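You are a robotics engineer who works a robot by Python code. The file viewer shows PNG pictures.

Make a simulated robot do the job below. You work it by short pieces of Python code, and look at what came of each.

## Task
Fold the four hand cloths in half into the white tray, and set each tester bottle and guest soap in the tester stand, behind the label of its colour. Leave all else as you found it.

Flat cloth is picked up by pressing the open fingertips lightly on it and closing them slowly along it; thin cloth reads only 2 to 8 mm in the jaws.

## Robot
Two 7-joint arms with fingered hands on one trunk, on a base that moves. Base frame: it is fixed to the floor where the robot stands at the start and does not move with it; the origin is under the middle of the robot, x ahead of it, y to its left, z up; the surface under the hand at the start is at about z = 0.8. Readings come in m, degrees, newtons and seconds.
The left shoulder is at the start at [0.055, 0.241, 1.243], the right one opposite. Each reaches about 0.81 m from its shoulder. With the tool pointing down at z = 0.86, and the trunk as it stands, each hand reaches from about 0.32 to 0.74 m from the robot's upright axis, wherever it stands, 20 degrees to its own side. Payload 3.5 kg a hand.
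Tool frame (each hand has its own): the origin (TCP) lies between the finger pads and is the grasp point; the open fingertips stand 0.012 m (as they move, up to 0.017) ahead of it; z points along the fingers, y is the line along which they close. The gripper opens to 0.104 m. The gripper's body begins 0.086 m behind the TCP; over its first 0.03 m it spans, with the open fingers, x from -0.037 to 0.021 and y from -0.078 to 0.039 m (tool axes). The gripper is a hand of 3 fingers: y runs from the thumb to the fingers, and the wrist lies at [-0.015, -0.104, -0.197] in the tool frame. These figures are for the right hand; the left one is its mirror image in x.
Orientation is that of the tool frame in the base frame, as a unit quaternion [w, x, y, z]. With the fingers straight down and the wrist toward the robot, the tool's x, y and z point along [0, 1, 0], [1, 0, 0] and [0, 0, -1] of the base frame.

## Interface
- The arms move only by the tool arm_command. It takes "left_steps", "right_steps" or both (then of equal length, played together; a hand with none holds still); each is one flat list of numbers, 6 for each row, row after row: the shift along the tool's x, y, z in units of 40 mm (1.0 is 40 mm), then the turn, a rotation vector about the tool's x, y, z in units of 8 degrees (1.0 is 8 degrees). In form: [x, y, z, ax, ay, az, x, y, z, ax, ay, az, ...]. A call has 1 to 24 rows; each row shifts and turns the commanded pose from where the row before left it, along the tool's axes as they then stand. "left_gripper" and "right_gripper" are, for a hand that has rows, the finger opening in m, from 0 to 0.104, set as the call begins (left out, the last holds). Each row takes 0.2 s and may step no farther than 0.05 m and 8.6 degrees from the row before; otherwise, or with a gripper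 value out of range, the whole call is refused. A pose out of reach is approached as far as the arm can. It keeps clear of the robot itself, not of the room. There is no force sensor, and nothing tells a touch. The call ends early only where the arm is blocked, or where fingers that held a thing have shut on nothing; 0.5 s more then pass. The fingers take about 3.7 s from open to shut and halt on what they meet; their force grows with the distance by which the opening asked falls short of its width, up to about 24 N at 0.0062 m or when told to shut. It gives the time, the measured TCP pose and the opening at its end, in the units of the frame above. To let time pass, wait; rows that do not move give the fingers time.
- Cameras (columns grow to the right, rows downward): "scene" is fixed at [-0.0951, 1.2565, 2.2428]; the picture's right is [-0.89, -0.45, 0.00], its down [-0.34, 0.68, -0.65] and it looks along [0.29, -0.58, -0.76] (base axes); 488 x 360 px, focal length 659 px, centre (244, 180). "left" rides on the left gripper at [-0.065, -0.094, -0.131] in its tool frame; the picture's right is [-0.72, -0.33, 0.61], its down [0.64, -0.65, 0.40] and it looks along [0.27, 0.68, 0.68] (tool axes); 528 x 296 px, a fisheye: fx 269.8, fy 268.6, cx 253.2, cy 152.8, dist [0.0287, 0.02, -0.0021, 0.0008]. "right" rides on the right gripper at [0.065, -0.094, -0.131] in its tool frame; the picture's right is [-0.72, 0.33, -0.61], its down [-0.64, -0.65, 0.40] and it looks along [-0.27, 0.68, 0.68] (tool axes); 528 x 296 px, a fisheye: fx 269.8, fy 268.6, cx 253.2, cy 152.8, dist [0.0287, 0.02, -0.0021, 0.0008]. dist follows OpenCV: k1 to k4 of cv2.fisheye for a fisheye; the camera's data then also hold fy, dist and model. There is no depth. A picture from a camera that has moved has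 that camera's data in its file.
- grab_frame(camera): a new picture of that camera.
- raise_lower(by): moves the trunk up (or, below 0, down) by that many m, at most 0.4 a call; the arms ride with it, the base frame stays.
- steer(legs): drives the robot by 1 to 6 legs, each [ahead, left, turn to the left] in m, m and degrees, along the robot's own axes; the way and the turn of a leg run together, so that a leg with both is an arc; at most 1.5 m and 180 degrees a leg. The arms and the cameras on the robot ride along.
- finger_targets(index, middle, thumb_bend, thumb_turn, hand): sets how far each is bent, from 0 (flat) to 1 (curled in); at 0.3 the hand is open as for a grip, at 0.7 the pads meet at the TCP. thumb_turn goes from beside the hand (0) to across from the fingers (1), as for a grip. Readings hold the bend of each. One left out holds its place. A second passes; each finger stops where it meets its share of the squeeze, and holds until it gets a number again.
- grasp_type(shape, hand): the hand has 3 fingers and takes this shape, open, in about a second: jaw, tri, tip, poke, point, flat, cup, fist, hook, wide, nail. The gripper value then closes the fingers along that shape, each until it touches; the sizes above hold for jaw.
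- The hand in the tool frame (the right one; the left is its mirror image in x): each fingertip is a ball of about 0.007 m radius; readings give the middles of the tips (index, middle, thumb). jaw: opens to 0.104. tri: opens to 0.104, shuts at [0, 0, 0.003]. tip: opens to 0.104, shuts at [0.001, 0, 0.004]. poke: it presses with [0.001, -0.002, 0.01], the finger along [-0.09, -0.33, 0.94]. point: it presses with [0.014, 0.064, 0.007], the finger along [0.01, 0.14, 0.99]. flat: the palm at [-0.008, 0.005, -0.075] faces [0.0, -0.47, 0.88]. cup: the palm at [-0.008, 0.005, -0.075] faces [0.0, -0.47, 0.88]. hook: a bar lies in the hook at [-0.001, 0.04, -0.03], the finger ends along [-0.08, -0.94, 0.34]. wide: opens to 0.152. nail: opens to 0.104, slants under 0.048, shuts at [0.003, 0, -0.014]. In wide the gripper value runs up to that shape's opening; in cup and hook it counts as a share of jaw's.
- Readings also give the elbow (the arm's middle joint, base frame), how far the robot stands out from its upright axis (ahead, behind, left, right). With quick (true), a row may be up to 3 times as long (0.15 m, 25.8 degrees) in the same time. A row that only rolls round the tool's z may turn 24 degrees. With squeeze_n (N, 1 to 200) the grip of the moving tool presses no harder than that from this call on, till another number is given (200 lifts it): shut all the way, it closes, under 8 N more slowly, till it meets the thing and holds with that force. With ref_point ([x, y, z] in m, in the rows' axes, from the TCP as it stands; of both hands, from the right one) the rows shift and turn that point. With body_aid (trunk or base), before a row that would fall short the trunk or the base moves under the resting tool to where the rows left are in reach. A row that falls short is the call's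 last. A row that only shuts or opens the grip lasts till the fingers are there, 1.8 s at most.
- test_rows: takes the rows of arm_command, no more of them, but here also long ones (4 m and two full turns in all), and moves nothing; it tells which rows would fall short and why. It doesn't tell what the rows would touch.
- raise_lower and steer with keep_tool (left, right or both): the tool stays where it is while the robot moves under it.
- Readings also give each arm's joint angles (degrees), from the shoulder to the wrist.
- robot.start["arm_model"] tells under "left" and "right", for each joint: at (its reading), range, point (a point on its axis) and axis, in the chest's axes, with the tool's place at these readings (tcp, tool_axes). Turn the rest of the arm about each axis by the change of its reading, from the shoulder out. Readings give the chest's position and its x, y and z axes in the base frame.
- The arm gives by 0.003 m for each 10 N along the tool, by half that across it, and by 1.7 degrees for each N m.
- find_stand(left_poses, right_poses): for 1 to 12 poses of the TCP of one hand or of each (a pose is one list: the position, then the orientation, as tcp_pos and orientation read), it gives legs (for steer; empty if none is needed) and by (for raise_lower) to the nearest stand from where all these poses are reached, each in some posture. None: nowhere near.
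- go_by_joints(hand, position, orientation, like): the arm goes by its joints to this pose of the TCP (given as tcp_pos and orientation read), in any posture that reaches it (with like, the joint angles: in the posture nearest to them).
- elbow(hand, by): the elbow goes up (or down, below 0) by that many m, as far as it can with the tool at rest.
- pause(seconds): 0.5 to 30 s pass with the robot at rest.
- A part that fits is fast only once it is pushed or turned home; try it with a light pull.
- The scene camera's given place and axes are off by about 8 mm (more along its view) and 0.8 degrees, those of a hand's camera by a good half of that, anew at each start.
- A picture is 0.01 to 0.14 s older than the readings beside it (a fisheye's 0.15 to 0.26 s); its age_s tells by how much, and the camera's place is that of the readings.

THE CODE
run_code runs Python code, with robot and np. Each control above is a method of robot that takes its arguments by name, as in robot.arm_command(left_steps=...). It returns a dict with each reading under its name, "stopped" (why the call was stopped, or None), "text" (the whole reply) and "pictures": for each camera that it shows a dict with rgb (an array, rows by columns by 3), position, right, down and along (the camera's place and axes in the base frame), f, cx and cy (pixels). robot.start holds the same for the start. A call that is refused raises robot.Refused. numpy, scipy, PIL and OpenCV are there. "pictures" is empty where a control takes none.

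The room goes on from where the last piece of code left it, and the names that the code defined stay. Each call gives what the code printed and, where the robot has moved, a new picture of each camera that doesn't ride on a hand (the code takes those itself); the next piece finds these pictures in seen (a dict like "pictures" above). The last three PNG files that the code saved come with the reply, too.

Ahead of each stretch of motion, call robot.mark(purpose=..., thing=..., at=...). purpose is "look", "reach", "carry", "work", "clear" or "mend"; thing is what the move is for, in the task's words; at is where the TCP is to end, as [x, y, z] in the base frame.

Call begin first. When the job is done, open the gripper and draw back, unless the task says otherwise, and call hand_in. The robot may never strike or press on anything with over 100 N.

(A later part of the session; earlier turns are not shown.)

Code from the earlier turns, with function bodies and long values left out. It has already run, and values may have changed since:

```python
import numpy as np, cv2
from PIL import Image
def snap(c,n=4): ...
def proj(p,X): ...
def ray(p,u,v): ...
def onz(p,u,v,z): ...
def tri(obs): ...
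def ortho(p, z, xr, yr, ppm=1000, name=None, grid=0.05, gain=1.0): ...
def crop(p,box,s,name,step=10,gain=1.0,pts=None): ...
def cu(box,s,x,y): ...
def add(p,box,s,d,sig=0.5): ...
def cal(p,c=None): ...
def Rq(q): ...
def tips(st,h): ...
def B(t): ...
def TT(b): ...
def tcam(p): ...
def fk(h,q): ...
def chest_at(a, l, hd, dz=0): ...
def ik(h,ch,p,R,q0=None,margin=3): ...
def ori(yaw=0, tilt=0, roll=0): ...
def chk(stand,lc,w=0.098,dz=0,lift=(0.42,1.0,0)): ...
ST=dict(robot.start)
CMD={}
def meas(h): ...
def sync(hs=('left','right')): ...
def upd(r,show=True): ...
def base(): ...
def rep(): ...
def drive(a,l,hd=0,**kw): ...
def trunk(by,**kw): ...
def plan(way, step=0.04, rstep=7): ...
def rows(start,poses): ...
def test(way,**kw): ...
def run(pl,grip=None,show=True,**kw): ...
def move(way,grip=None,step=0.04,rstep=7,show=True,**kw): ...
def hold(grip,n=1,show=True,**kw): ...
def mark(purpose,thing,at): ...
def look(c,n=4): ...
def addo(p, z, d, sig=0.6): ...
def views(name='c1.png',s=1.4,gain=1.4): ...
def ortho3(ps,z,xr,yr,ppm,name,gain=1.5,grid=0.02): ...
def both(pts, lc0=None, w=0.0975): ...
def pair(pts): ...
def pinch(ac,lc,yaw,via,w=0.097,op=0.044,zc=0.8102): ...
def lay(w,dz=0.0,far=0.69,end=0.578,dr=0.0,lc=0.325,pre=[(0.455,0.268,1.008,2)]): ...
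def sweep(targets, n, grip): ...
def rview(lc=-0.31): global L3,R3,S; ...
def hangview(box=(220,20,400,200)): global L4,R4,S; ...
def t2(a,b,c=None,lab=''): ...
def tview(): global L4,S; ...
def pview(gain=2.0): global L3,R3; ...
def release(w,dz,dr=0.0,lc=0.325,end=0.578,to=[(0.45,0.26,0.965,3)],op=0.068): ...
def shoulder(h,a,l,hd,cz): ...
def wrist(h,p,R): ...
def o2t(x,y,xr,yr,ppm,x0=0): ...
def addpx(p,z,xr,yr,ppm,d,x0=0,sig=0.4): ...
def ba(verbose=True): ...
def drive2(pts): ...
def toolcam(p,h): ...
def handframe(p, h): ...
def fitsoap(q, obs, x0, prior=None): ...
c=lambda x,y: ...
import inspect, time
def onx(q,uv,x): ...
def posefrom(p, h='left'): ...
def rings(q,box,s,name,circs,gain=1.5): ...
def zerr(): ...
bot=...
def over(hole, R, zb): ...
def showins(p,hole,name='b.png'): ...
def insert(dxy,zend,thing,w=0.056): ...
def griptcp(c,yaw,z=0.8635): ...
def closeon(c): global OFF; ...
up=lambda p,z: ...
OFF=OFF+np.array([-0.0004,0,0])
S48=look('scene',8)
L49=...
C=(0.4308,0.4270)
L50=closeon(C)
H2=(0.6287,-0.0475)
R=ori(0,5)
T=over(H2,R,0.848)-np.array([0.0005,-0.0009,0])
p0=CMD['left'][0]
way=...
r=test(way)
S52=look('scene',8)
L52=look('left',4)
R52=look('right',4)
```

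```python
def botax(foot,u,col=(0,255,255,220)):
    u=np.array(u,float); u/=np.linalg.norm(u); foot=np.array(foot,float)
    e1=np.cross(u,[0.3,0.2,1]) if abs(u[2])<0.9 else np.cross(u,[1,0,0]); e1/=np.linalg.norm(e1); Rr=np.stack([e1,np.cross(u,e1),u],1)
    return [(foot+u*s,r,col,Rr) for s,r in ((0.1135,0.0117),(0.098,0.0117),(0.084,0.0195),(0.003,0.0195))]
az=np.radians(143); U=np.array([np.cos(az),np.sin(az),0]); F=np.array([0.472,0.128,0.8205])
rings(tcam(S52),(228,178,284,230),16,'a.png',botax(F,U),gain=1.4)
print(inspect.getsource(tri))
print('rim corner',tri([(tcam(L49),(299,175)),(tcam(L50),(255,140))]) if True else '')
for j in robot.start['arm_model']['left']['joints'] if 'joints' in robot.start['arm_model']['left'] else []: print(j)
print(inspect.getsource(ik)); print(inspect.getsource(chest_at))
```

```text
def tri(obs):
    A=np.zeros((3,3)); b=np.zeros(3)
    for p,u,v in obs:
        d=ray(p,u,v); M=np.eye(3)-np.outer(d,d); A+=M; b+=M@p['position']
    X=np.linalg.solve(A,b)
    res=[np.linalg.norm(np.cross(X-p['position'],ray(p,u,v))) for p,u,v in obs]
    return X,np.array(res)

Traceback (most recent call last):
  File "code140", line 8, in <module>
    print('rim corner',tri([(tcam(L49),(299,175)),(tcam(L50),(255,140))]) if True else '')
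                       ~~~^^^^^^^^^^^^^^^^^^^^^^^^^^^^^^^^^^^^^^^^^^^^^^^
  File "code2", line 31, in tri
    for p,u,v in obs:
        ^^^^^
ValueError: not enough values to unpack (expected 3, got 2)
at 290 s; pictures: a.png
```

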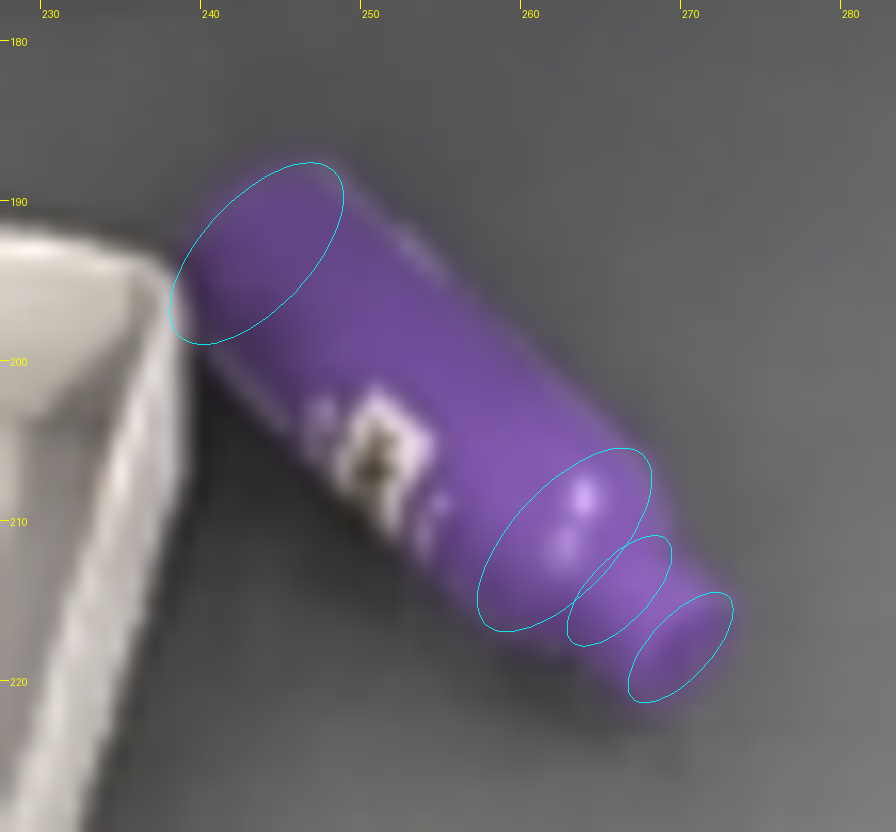

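```python
print('rim corner',tri([(tcam(L49),299,175),(tcam(L50),255,140)]))
am=robot.start['arm_model']['left']; print({k:(v if k!='joints' else [(j.get('range')) for j in v]) for k,v in am.items()} if isinstance(am,dict) else am)
G=F+U*0.065
for th in (50,60):
    Rg=ori(53,0,-th); Tg=G-Rg@np.array([0.002,0.001,0.004])
    for yawE,pe in ((53,(0.44,0.09)),(25,(0.455,0.03)),(0,(0.455,0.0))):
        Re=ori(yawE,0,90-th); Te=np.array([pe[0],pe[1],0.866])-Re@np.array([0.002,0.001,0.004])
        way={'left':[(Tg+[-0.01,0.008,0.06],Rg),(Tg,Rg),(Tg+[0,0,0.03],Rg),(Te+[0,0,0.012],Re),(Te,Re),(up(Te,0.8635),ori(yawE,5))]}
        print(th,yawE,end=' '); r=test(way)
```

```text
rim corner (array([0.47534242, 0.47850289, 0.84992032]), array([3.03120791e-05, 3.03120791e-05]))
{'at': [-10.47, 54.17, 23.65, 143.38, 50.09, -87.71, 30.73], 'range': [[-66.0, 170.0], [-23.0, 147.0], [-147.0, 147.0], [2.0, 144.0], [-164.0, 164.0], [-115.0, 115.0], [-172.0, 172.0]], 'point': [[0.02, 0.1735, 0.0], [0.02, 0.2405, 0.0], [0.0104, 0.3139, -0.0521], [0.0155, 0.4918, -0.1692], [0.0944, 0.4656, -0.1262], [0.219, 0.3689, -0.0214], [0.2563, 0.3689, -0.0619]], 'axis': [[0.0, -1.0, 0.0], [0.9833, 0.0, -0.1817], [0.1064, -0.8108, 0.5756], [0.2595, -0.5362, -0.8033], [-0.658, 0.5107, -0.5534], [-0.3758, -0.8595, -0.3463], [-0.6783, 0.0005, 0.7348]], 'slides': [False, False, False, False, False, False, False], 'tcp': [0.3425, 0.3537, -0.2073], 'tool_axes': [[0.0004, 1.0, -0.0004], [0.995, -0.0004, 0.0995], [0.0995, -0.0004, -0.995]]}
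50 53 33 rows: every row is in reach
left fingertips at the last pose, as now bent (base frame): [[0.417, 0.195, 0.86], [0.403, 0.204, 0.86], [0.405, 0.181, 0.859]]
50 25 34 rows: every row is in reach
left fingertips at the last pose, as now bent (base frame): [[0.446, 0.134, 0.86], [0.437, 0.149, 0.86], [0.428, 0.128, 0.86]]
50 0 35 rows: every row is in reach
left fingertips at the last pose, as now bent (base frame): [[0.45, 0.101, 0.86], [0.449, 0.118, 0.86], [0.431, 0.102, 0.859]]
60 53 33 rows: every row is in reach
left fingertips at the last pose, as now bent (base frame): [[0.417, 0.195, 0.86], [0.402, 0.204, 0.86], [0.404, 0.181, 0.859]]
60 25 34 rows: every row is in reach
left fingertips at the last pose, as now bent (base frame): [[0.445, 0.135, 0.86], [0.437, 0.15, 0.86], [0.427, 0.128, 0.859]]
60 0 35 rows: every row is in reach
left fingertips at the last pose, as now bent (base frame): [[0.45, 0.101, 0.86], [0.449, 0.118, 0.86], [0.431, 0.103, 0.859]]
at 290 s; pictures: scene
```

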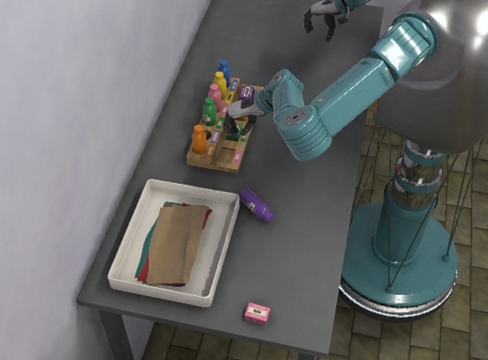

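```python
TH=55; Rg=ori(53,0,-TH); Tg=G-Rg@np.array([0.002,0.001,0.004]); print(Tg)
mark('mend','purple tester bottle',Tg)
way={'left':[((0.45,0.11,0.922),ori(34,2,-28),0.03),(Tg+[-0.002,0.002,0.066],ori(50,0,-51),0.022),(Tg+[0,0,0.046],Rg,0.012)]}
r=test(way)
if 'short' not in r['text']:
    move(way,{'left':0.06}); print(TT(ST['left_elbow']))
    upd(robot.pause(seconds=0.5),False)
    L53=look('left',4)
    Image.fromarray(L53['rgb']).resize((1056,592),Image.BICUBIC).save('a.png')
    rings(tcam(L53),(200,130,400,296),5,'b.png',botax(F,U))
```

```text
[0.41778622 0.16760088 0.82443261]
12 rows: every row is in reach
left fingertips at the last pose, as now bent (base frame): [[0.374, 0.267, 0.873], [0.367, 0.273, 0.859], [0.363, 0.252, 0.868]]
t 294.6 base [-1.5000e-02 -1.8300e-01 -2.6538e+01] chest z 1.2925
  left [0.4181 0.1676 0.87  ] err mm [ 0.3 -0.  -0.4] deg [-0.2 -0.4 -0. ] w 0.0582 q [-46.7, 7.8, 33.6, 111.0, 15.7, -7.9, 84.6]
  right [ 0.3616 -0.4339  0.9648] err mm [ 0.1 -0.1  0.3] deg [0. 0. 0.] w 0.0524 q [66.5, 27.1, -87.4, 115.3, 23.7, -88.4, 86.5]
[-0.0352297   0.15801224  1.085     ]
at 295 s; pictures: scene, a.png, b.png
```

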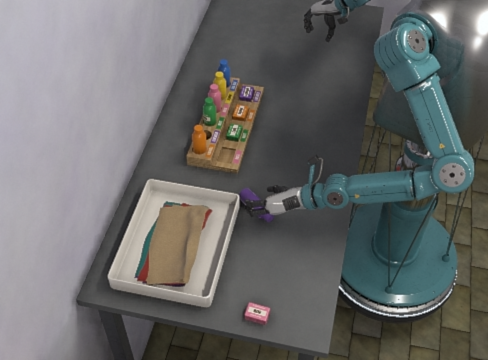

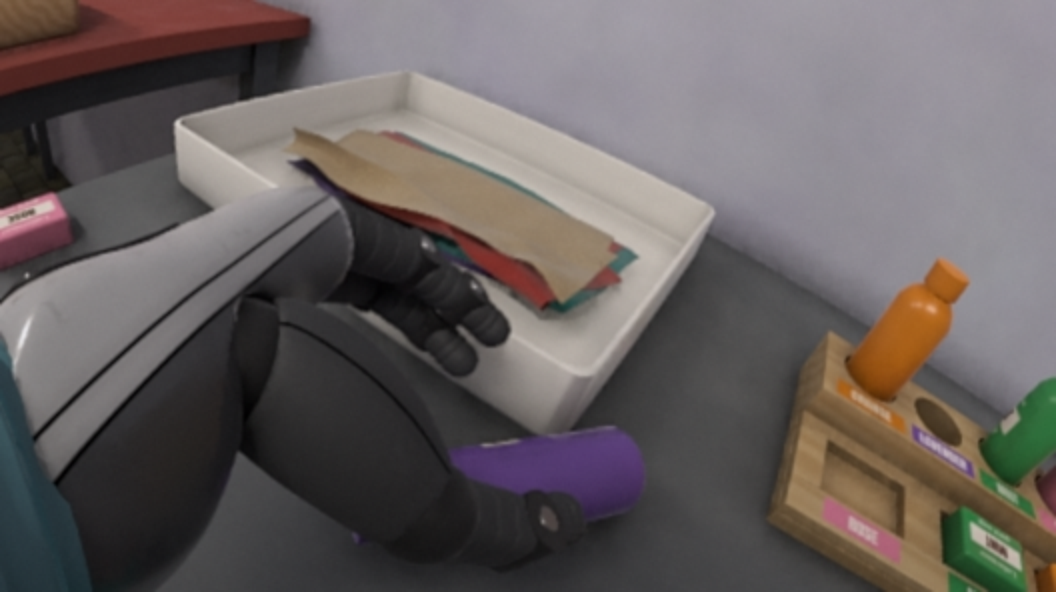

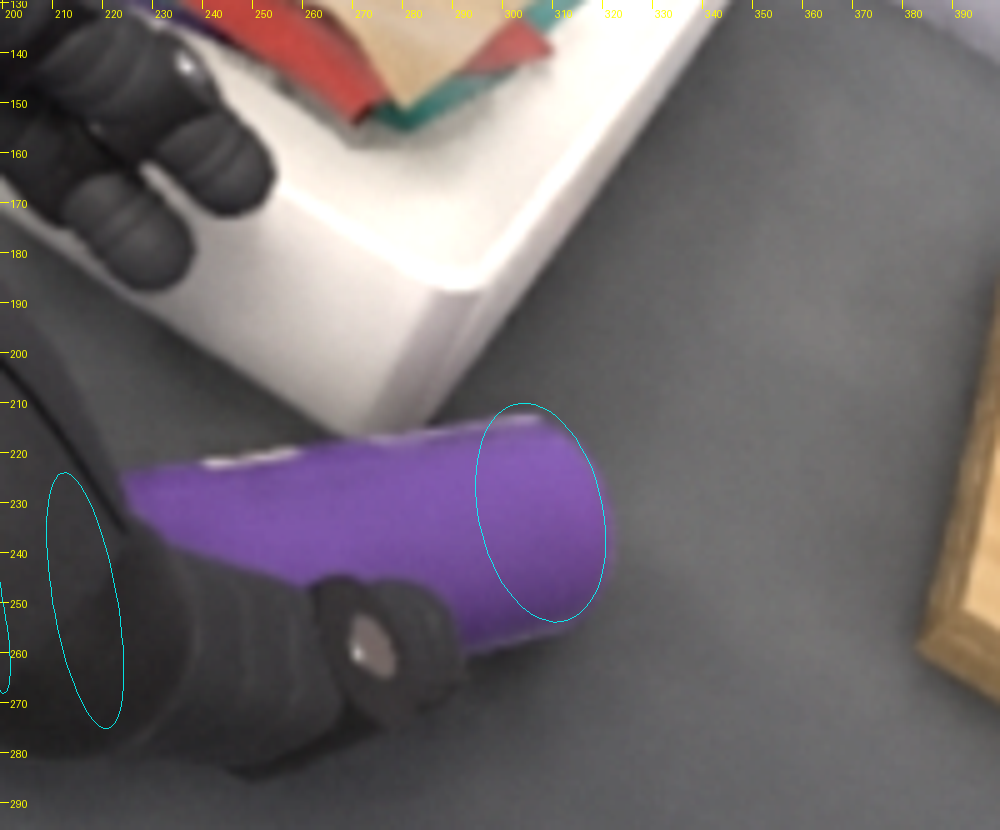

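```python
yh=np.array([np.cos(np.radians(53)),np.sin(np.radians(53)),0])
F=F-0.0015*yh-0.001*U; G=F+U*0.063; Tg=G-Rg@np.array([0.002,0.001,0.004])
move({'left':[(Tg+[0,0,0.014],Rg,0.016),(Tg,Rg,0.008)]})
hold({'left':0.0},n=1,squeeze_n=12); print(ST['left_fingertips'])
L54=look('left',4); S54=look('scene',6)
Image.fromarray(L54['rgb']).resize((1056,592),Image.BICUBIC).save('a.png')
rings(tcam(L54),(160,110,360,276),5,'b.png',botax(F,U))
rings(tcam(S54),(228,170,300,235),12,'c.png',botax(F,U),gain=1.6)
```

```text
t 296.5 base [-1.5000e-02 -1.8300e-01 -2.6538e+01] chest z 1.2925
  left [0.4197 0.1646 0.8238] err mm [ 0.4  0.  -0.6] deg [-0.  -0.3 -0. ] w 0.0582 q [-41.7, 7.8, 30.6, 100.5, 14.6, -1.4, 82.5]
  right [ 0.3617 -0.4339  0.9647] err mm [ 0.2 -0.1  0.2] deg [0. 0. 0.] w 0.0524 q [66.5, 27.1, -87.4, 115.3, 23.7, -88.4, 86.5]
t 298.4 base [-1.5000e-02 -1.8300e-01 -2.6538e+01] chest z 1.2925
  left [0.4196 0.1646 0.824 ] err mm [ 0.3  0.  -0.4] deg [-0.1 -0.3 -0.1] w 0.0303 q [-41.7, 7.8, 30.6, 100.6, 14.6, -1.5, 82.5]
  right [ 0.3616 -0.4339  0.9648] err mm [ 0.1 -0.1  0.3] deg [0. 0. 0.] w 0.0524 q [66.5, 27.1, -87.4, 115.3, 23.7, -88.4, 86.5]
[[-0.0055, 0.0207, 0.0042], [0.0126, 0.021, 0.004], [-0.001, -0.0242, 0.0033]]
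at 298 s; pictures: scene, a.png, b.png, c.png
```

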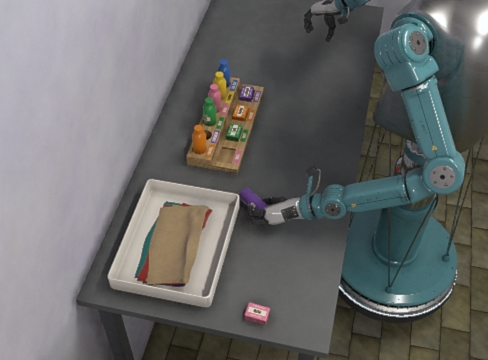

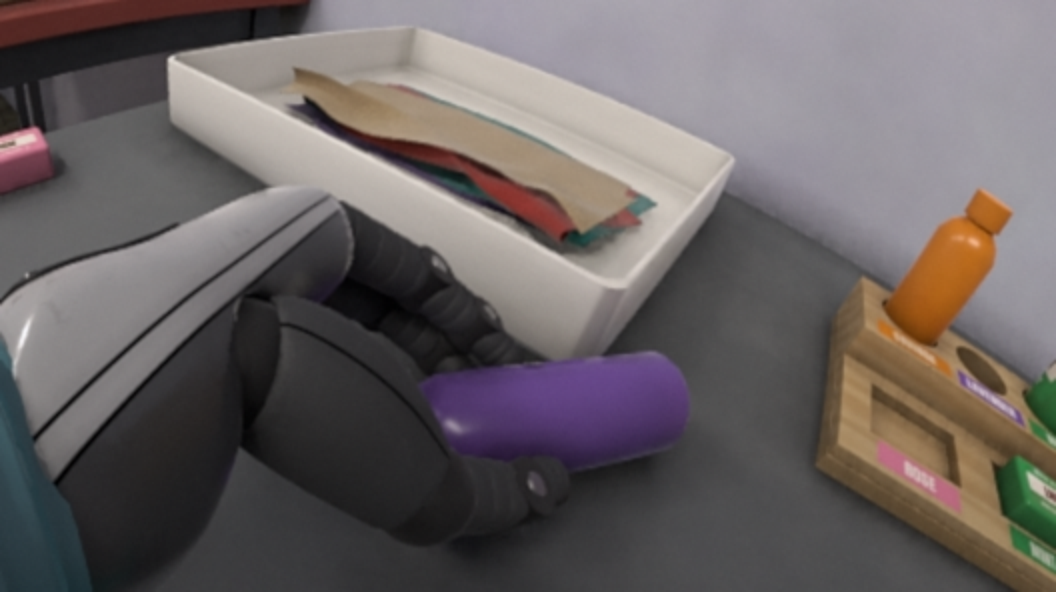

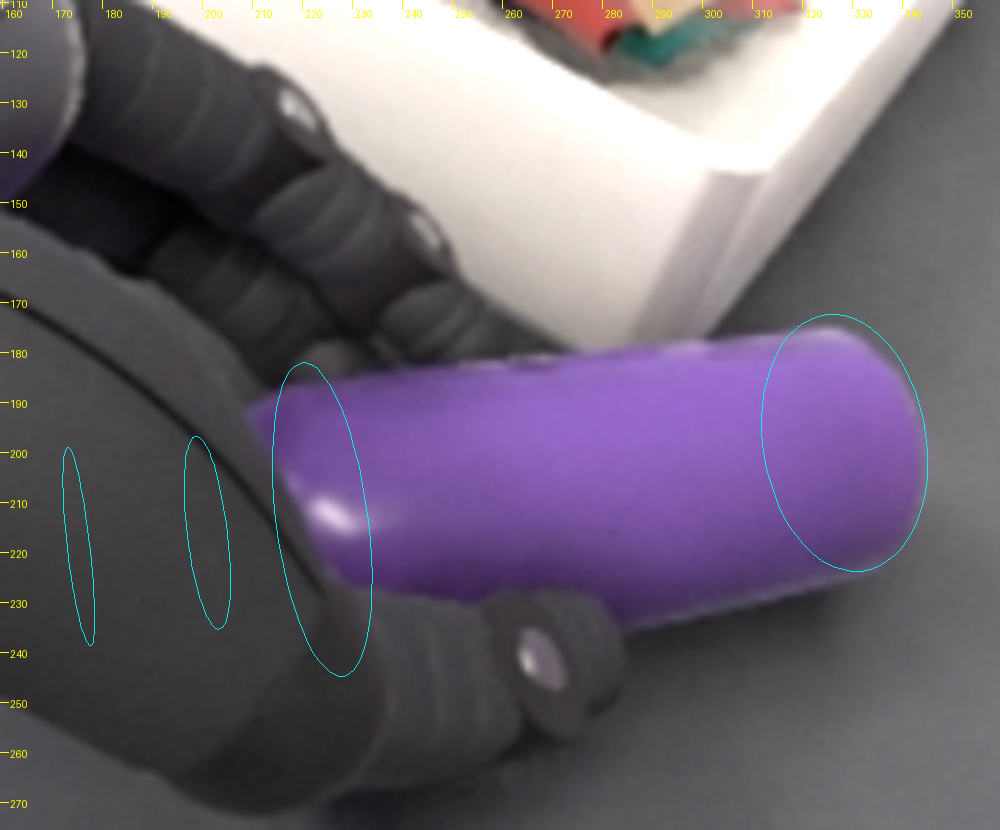

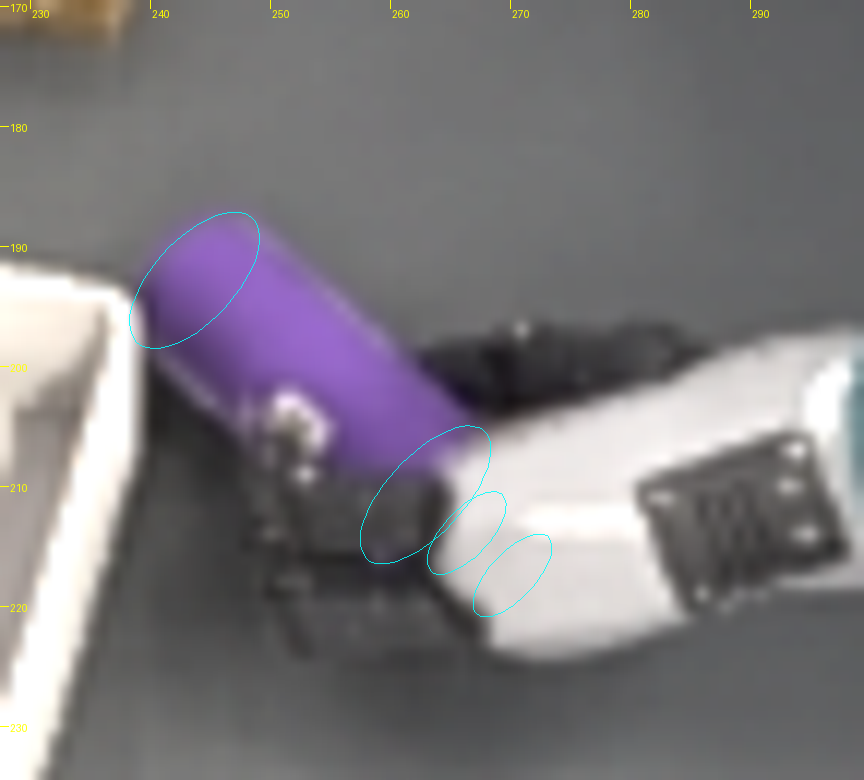

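```python
P_,R_=meas('left'); Fh=R_.T@(F-0.002*yh-P_); Uh=R_.T@U; Gh=Fh+Uh*0.063; print(Fh,Uh)
G0=P_+R_@Gh; E=np.array([0.452,0.035])
pts=[(CMD['left'][0]+[0,0,0.008],Rg,0.008)]
for k in range(1,7):
    s=k/6; al=90*s; Rk=ori(53+(22-53)*s,0,-TH+al)
    zk=0.801+(0.010 if k<6 else 0.006)+0.063*np.sin(np.radians(al))+0.0195*np.cos(np.radians(al))
    Gk=np.array([*(G0[:2]+(E-G0[:2])*s),zk]); pts.append((Gk-Rk@Gh,Rk))
way={'left':pts}
mark('mend','purple tester bottle',pts[-1][0])
r=test(way,rstep=8.2)
if 'short' not in r['text']:
    move(way,rstep=8.2); print(ST['left_fingertips'])
    L55=look('left',4); S55=look('scene',6); P_,R_=meas('left')
    Image.fromarray(L55['rgb']).resize((1056,592),Image.BICUBIC).save('a.png')
    rings(tcam(L55),(160,110,360,276),5,'b.png',botax(P_+R_@Fh,R_@Uh))
    u,v=proj(tcam(S55),P_).round().astype(int)
    rings(tcam(S55),(u-35,v-30,u+35,v+35),12,'c.png',botax(P_+R_@Fh,R_@Uh),gain=1.6)
```

```text
[-0.03407974 -0.00108403  0.05538167] [ 0.56914043 -0.00173152 -0.82223851]
13 rows: every row is in reach
left fingertips at the last pose, as now bent (base frame): [[0.452, 0.15, 0.865], [0.443, 0.162, 0.875], [0.412, 0.126, 0.869]]
t 301.5 base [-1.5000e-02 -1.8300e-01 -2.6538e+01] chest z 1.2928
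  left [0.4544 0.0319 0.8722] err mm [ 0.  -0.3  0.3] deg [-0.1  0.1 -0.1] w 0.0304 q [5.8, 29.6, -22.2, 110.2, -20.5, -114.3, 50.4]
  right [ 0.3618 -0.4338  0.9647] err mm [ 0.3 -0.1  0.2] deg [0. 0. 0.] w 0.0524 q [66.5, 27.0, -87.4, 115.2, 23.7, -88.4, 86.5]
[[-0.0059, 0.0194, 0.0035], [0.0115, 0.0214, 0.0047], [-0.0002, -0.0264, 0.0025]]
at 301 s; pictures: scene, a.png, b.png, c.png
```

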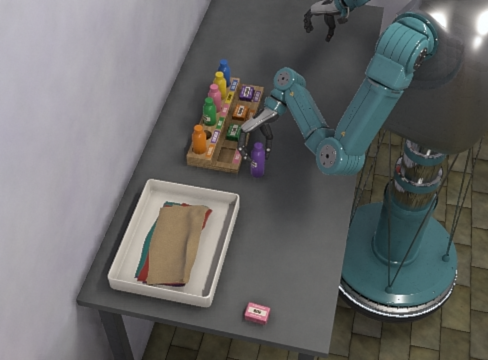

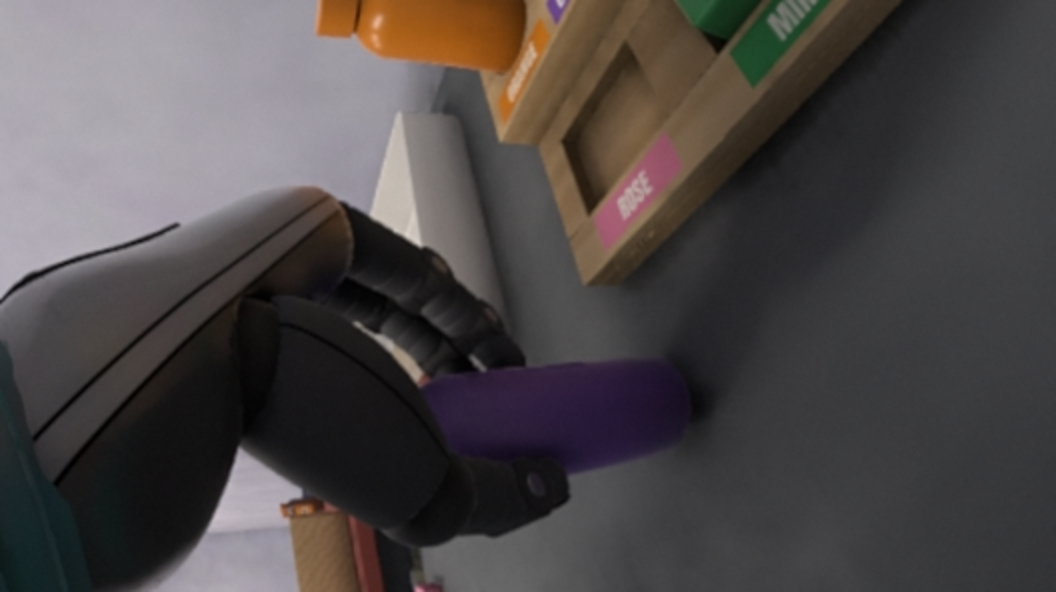

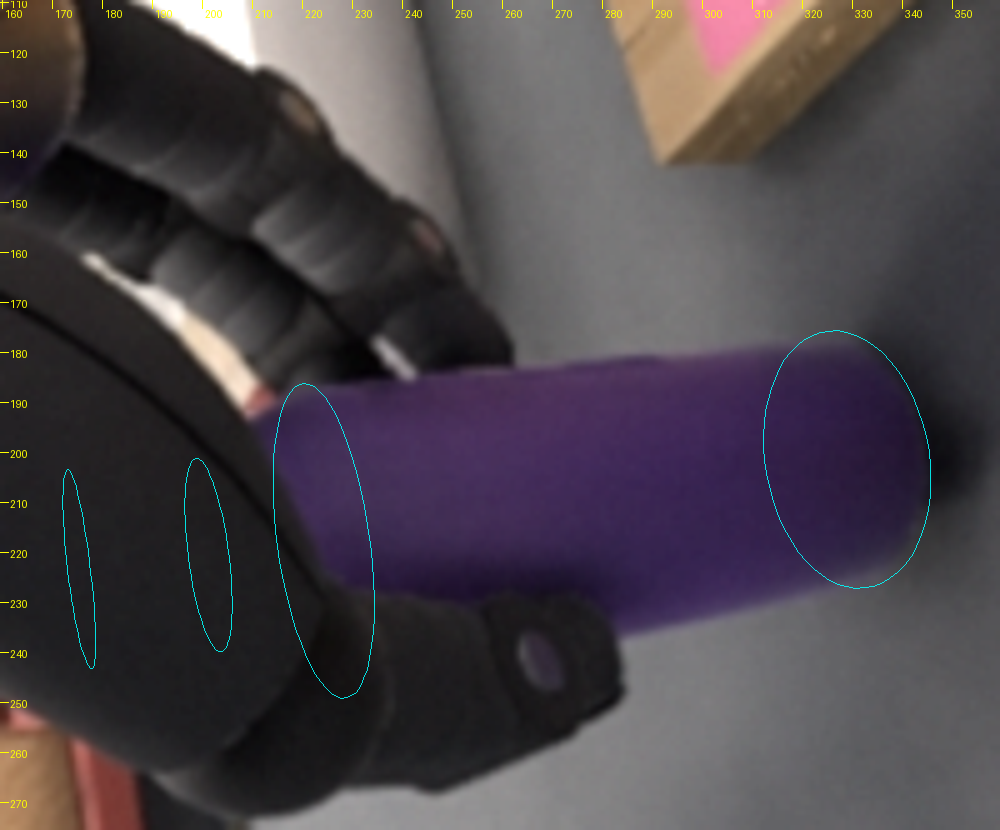

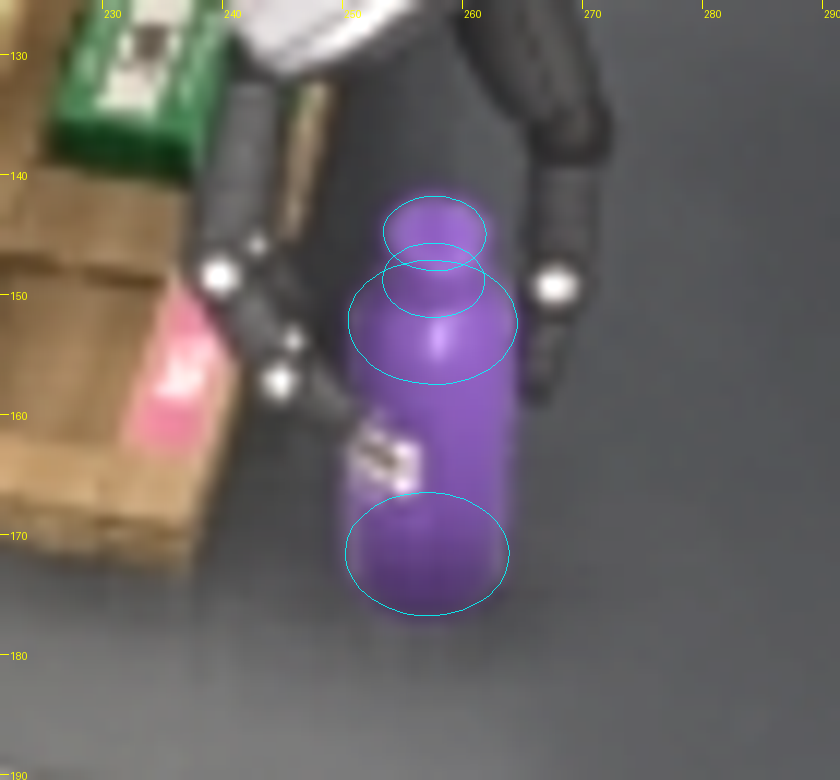

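```python
p0,R0_=CMD['left']
move({'left':[(p0+[0,0,-0.0065],R0_,0.0035)]})
print('z err',zerr())
hold({'left':0.056},n=1)
L56=look('left',4); S56=look('scene',6); P_,R_=meas('left')
C=(E[0]-0.0008,E[1]-0.0003)
rings(tcam(L56),(160,110,360,276),5,'b.png',bot(*C,col=(0,255,255,220)))
u,v=proj(tcam(S56),P_).round().astype(int)
rings(tcam(S56),(u-35,v-30,u+35,v+35),12,'c.png',bot(*C,col=(0,255,255,220)),gain=1.6)
```

```text
t 302.2 base [-1.5000e-02 -1.8300e-01 -2.6538e+01] chest z 1.2928
  left [0.4547 0.0325 0.8654] err mm [ 0.2  0.3 -0. ] deg [-0.3 -0.  -0. ] w 0.0304 q [5.4, 29.4, -22.2, 109.2, -20.5, -113.0, 51.0]
  right [ 0.3617 -0.4339  0.9647] err mm [ 0.2 -0.1  0.2] deg [0. 0. 0.] w 0.0524 q [66.5, 27.1, -87.4, 115.2, 23.7, -88.4, 86.5]
z err -1.4355906398200169e-05
t 303.7 base [-1.5000e-02 -1.8300e-01 -2.6538e+01] chest z 1.2928
  left [0.4545 0.0323 0.8655] err mm [0.1 0.1 0.1] deg [-0.4  0.1 -0. ] w 0.0556 q [5.4, 29.4, -22.2, 109.2, -20.5, -113.1, 51.0]
  right [ 0.3617 -0.4339  0.9647] err mm [ 0.2 -0.1  0.2] deg [0. 0. 0.] w 0.0524 q [66.5, 27.1, -87.4, 115.2, 23.7, -88.4, 86.5]
at 304 s; pictures: scene, b.png, c.png
```

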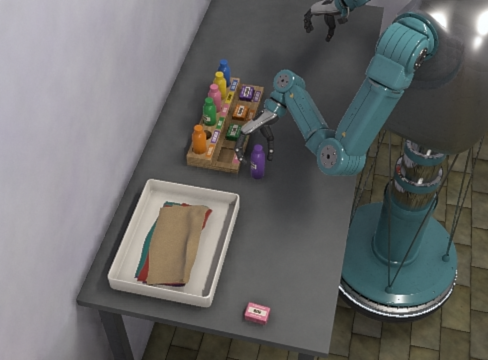

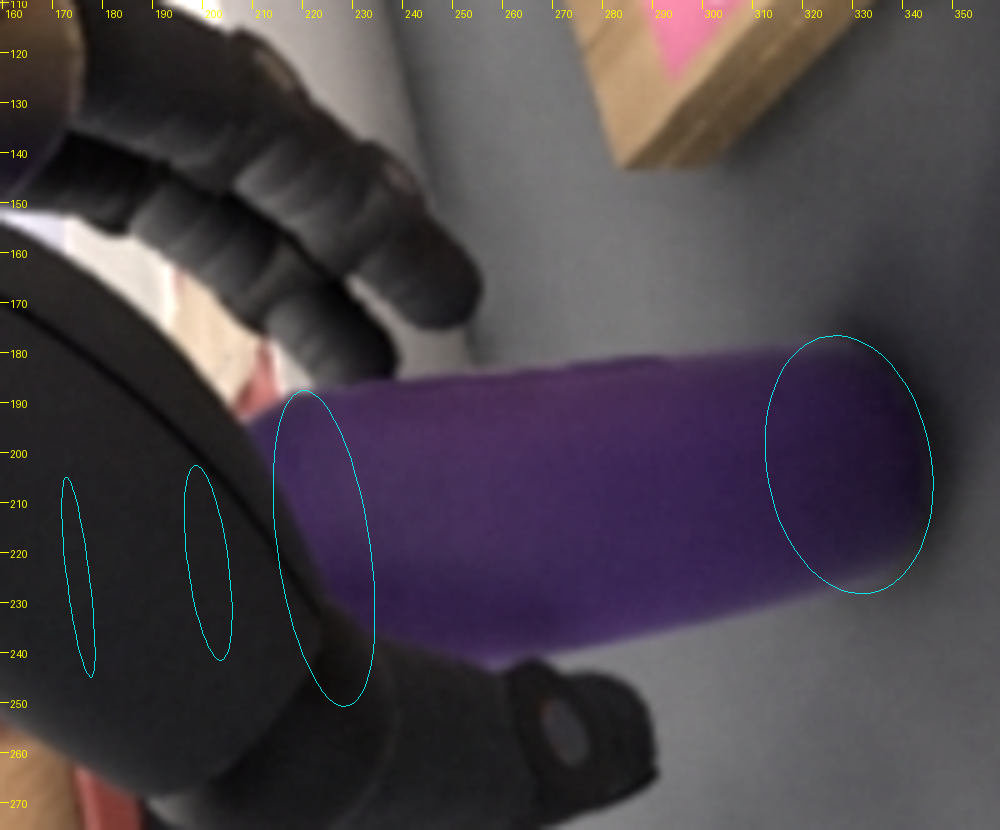

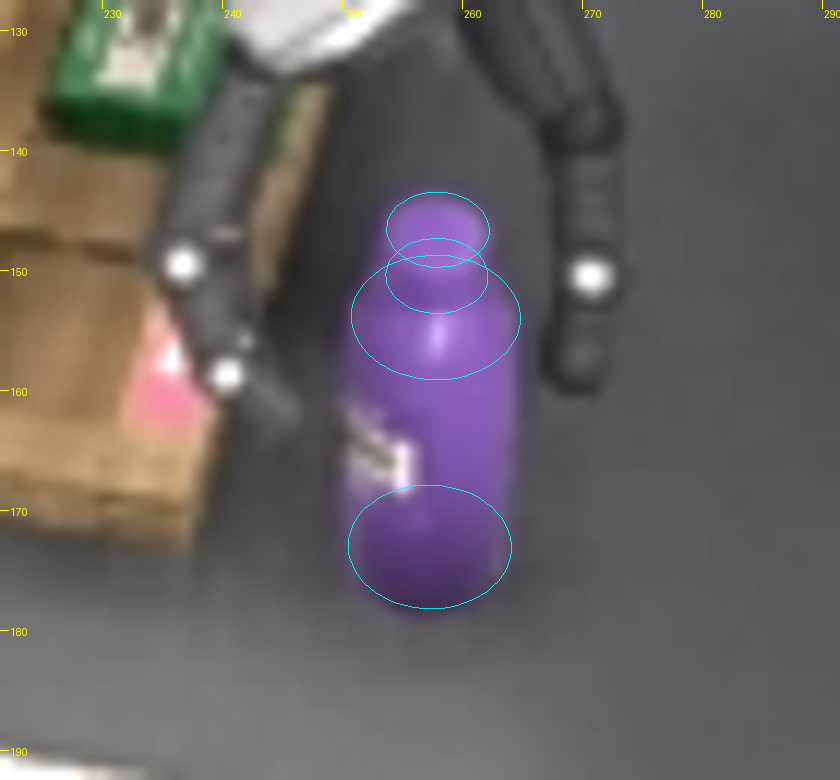

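```python
C=(0.4518,0.0357); R=ori(10,5); T=griptcp(C,10,0.859)+np.array([0.0002,-0.0003,0])
way={'left':[(T,R,0.01)]}
r=test(way)
if 'short' not in r['text']:
    move(way)
    L57=look('left',3)
    rings(tcam(L57),(160,130,360,296),5,'a.png',bot(*C,col=(0,255,255,220)))
    hold({'left':0.0},n=1,squeeze_n=12); print(ST['left_fingertips'])
    L58=look('left',4); P_,R_=meas('left'); OFF=R_.T@(np.array([C[0],C[1],0.801])-P_); print('OFF',OFF.round(4))
    rings(tcam(L58),(160,130,360,296),5,'b.png',bot(*C,col=(0,255,255,220)))
```

```text
6 rows: every row is in reach
left fingertips at the last pose, as now bent (base frame): [[0.464, 0.15, 0.858], [0.457, 0.165, 0.858], [0.396, 0.126, 0.852]]
t 305.4 base [-1.5000e-02 -1.8300e-01 -2.6538e+01] chest z 1.2928
  left [0.4508 0.0341 0.8588] err mm [ 0.2 -0.1 -0.2] deg [-0.3 -0.4 -0.2] w 0.0558 q [-27.1, 40.1, -0.3, 126.1, -4.9, -67.8, 67.3]
  right [ 0.3615 -0.434   0.9647] err mm [-0.  -0.2  0.2] deg [0. 0. 0.] w 0.0524 q [66.5, 27.1, -87.4, 115.2, 23.7, -88.4, 86.5]
t 307.1 base [-1.5000e-02 -1.8300e-01 -2.6538e+01] chest z 1.2928
  left [0.4509 0.0342 0.8583] err mm [ 0.2  0.  -0.7] deg [-0.2 -0.4 -0.1] w 0.0319 q [-27.0, 40.0, -0.5, 126.0, -5.1, -68.0, 67.3]
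  right [ 0.3617 -0.4339  0.9647] err mm [ 0.2 -0.1  0.2] deg [0. 0. 0.] w 0.0524 q [66.5, 27.1, -87.4, 115.2, 23.7, -88.4, 86.5]
[[-0.0061, 0.0209, 0.0033], [0.0116, 0.0212, 0.0043], [0.0001, -0.0254, 0.0032]]
OFF [ 0.0016 -0.0041  0.0572]
at 307 s; pictures: scene, a.png, b.png
```

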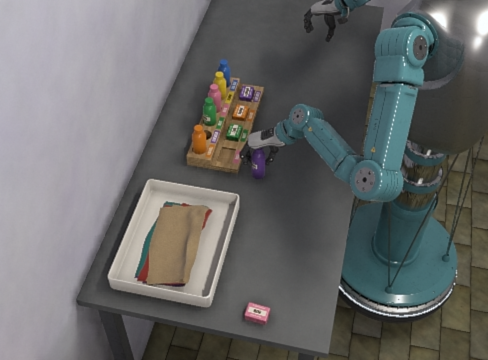

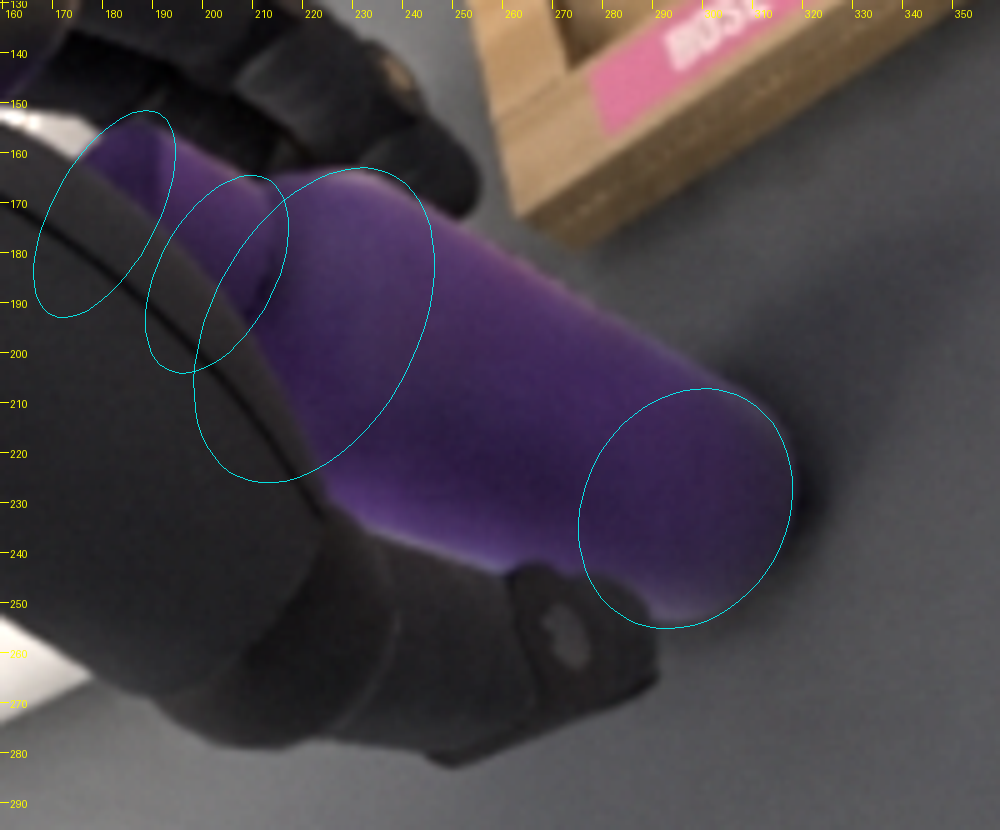

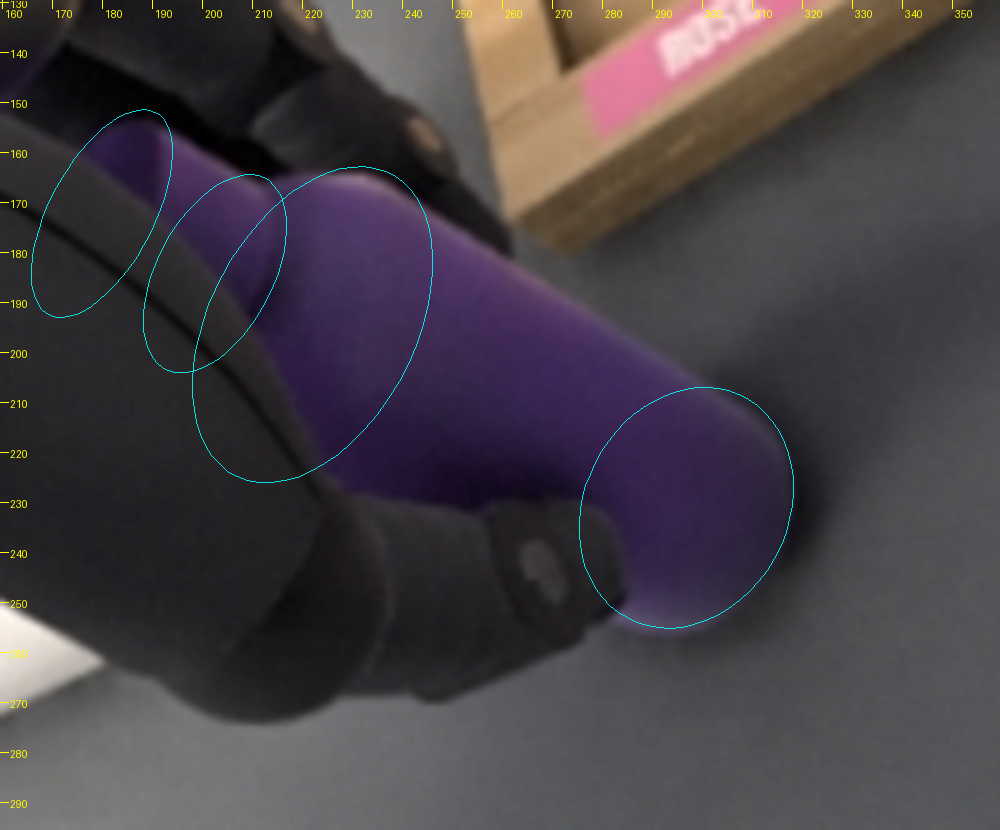

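```python
OFF=OFF+np.array([0,-0.0006,0])
R=ori(0,5); T=over(H2,R,0.848)-np.array([0.0005,-0.0009,0]); p0=CMD['left'][0]
mark('carry','purple tester bottle',(T[0],T[1],0.871))
way1={'left':[(up(p0,0.882),ori(9,5),0.012),((0.478,-0.012,0.91),ori(4,5),0.022)]}
way2={'left':[((0.545,T[1]+0.002,0.916),R,0.03),(up(T+[-0.01,0,0],0.914),R,0.026),(T,R,0.008)]}
r=test({'left':way1['left']+way2['left']})
if 'short' not in r['text']:
    move(way1); print(ST['left_fingertips'])
    L59=look('left',3); P_,R_=meas('left'); f=P_+R_@OFF
    rings(tcam(L59),(160,130,360,296),5,'b.png',bot(*f,col=(0,255,255,220)))
```

```text
13 rows: every row is in reach
left fingertips at the last pose, as now bent (base frame): [[0.643, 0.103, 0.904], [0.639, 0.12, 0.904], [0.596, 0.097, 0.9]]
t 308.6 base [-1.5000e-02 -1.8300e-01 -2.6538e+01] chest z 1.2932
  left [ 0.4781 -0.0119  0.9098] err mm [ 0.1  0.1 -0.2] deg [-0.2 -0.1  0.1] w 0.0301 q [-14.6, 43.7, -4.7, 130.2, 3.0, -77.8, 61.3]
  right [ 0.3618 -0.4338  0.9647] err mm [ 0.3 -0.1  0.2] deg [0. 0. 0.] w 0.0524 q [66.4, 27.0, -87.5, 115.2, 23.6, -88.4, 86.5]
[[-0.0061, 0.0209, 0.0033], [0.0113, 0.0209, 0.0044], [-0.0003, -0.0246, 0.0031]]
at 309 s; pictures: scene, b.png
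```

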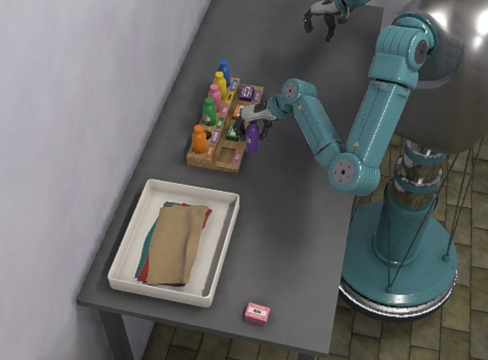

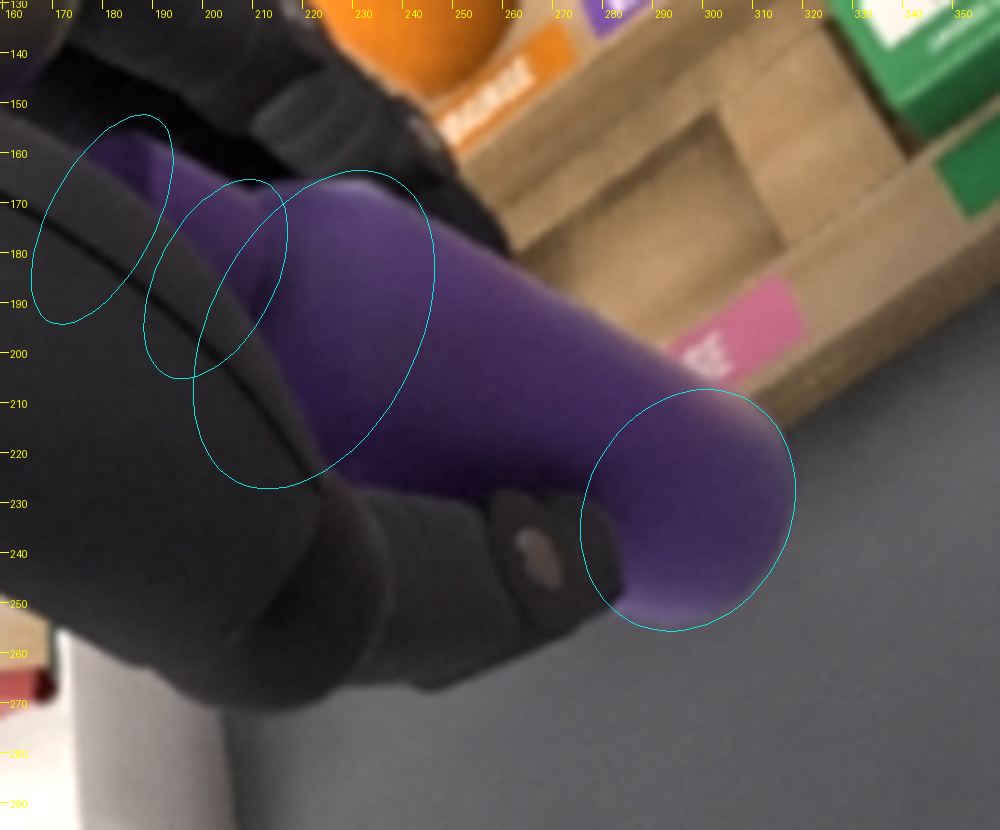

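```python
move(way2,show=False); upd(robot.pause(seconds=0.5)); print(ST['left_fingertips'])
L60=look('left',5); showins(L60,H2)
P_,R_=meas('left'); f=P_+R_@OFF
rings(tcam(L60),(160,130,360,296),5,'a.png',bot(*f,col=(0,255,255,220)))
```

```text
t 311.0 base [-1.5000e-02 -1.8300e-01 -2.6538e+01] chest z 1.2932
  left [ 0.6277 -0.0484  0.9053] err mm [-0.2 -0.3 -0.1] deg [-0.1 -0.   0.1] w 0.03 q [17.4, 38.8, -14.1, 97.4, 12.3, -69.0, 45.3]
  right [ 0.3617 -0.4339  0.9647] err mm [ 0.2 -0.1  0.2] deg [0. 0. 0.] w 0.0524 q [66.4, 27.1, -87.4, 115.2, 23.6, -88.3, 86.5]
[[-0.0061, 0.0209, 0.0033], [0.0113, 0.0209, 0.0044], [-0.0003, -0.0246, 0.0031]]
foot [ 0.628  -0.047   0.8479]
at 311 s; pictures: scene, b.png, a.png
```

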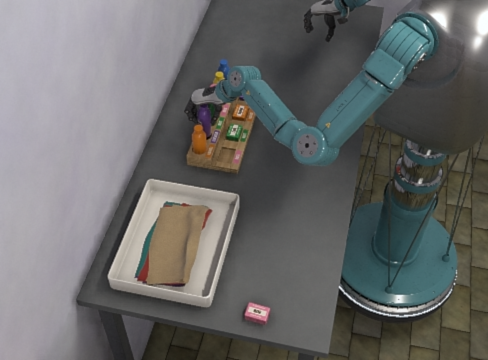

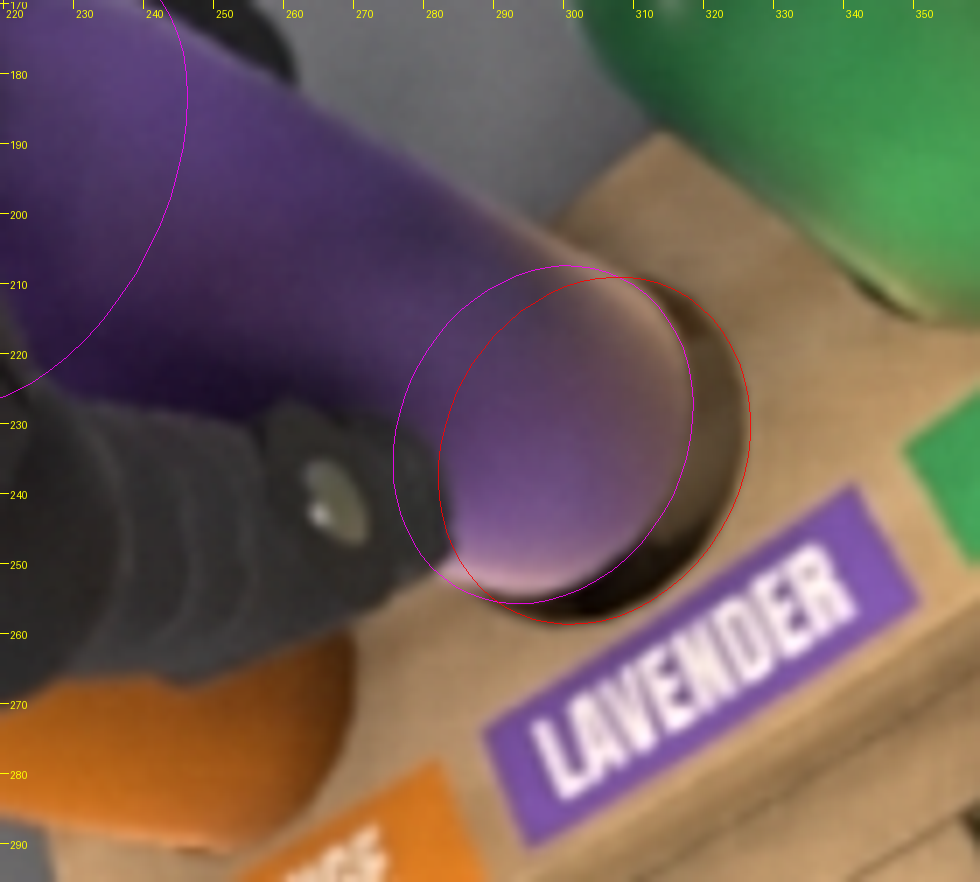

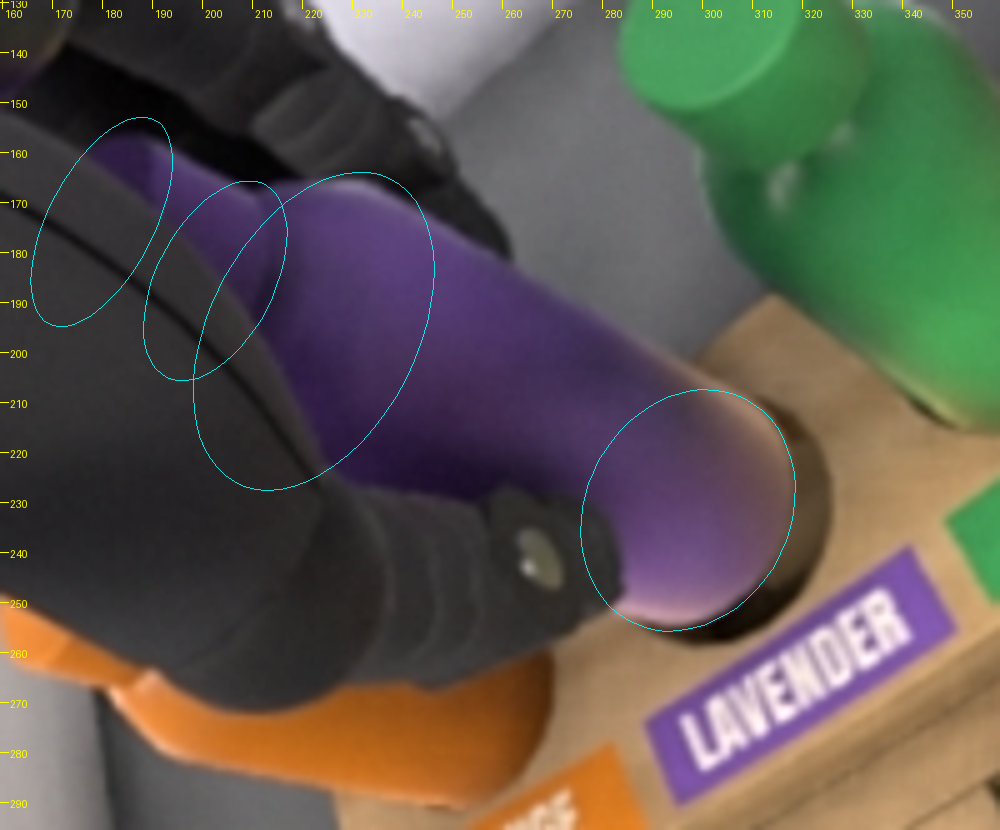

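```python
e=insert((0.0003,-0.0003),0.8695,'purple')
L61=look('left',3); showins(L61,H2)
if e<0.0035:
    mark('clear','purple tester bottle',(0.628,-0.048,0.945))
    hold({'left':0.056},n=1)
    L62=look('left',4)
    Image.fromarray(L62['rgb']).resize((1056,592),Image.BICUBIC).save('a.png')
S62=look('scene',8)
ortho3([S62,L49,L50],0.821,(0.30,0.41),(0.43,0.53),3500,'c.png',gain=1.1,grid=0.01)
```

```text
t 312.9 base [-1.5000e-02 -1.8300e-01 -2.6538e+01] chest z 1.2931
  left [ 0.6281 -0.0489  0.8704] err mm [-0.1 -0.4  0.9] deg [-0.1 -0.1  0.1] w 0.0301 q [16.6, 37.2, -16.2, 92.1, 9.8, -63.1, 46.7]
  right [ 0.3616 -0.4339  0.9648] err mm [ 0.1 -0.1  0.3] deg [0. 0. 0.] w 0.0524 q [66.5, 27.0, -87.4, 115.2, 23.6, -88.4, 86.5]
z err 0.0009 foot [ 0.6285 -0.0473  0.813 ]
foot [ 0.6285 -0.0473  0.813 ]
t 314.3 base [-1.5000e-02 -1.8300e-01 -2.6538e+01] chest z 1.293
  left [ 0.6281 -0.0487  0.87  ] err mm [-0.2 -0.3  0.5] deg [-0.1 -0.   0.1] w 0.055 q [16.6, 37.2, -16.2, 92.1, 9.8, -63.1, 46.7]
  right [ 0.3617 -0.4339  0.9647] err mm [ 0.2 -0.1  0.2] deg [0. 0. 0.] w 0.0524 q [66.5, 27.1, -87.4, 115.2, 23.7, -88.4, 86.5]
at 314 s; pictures: scene, b.png, a.png, c.png
```

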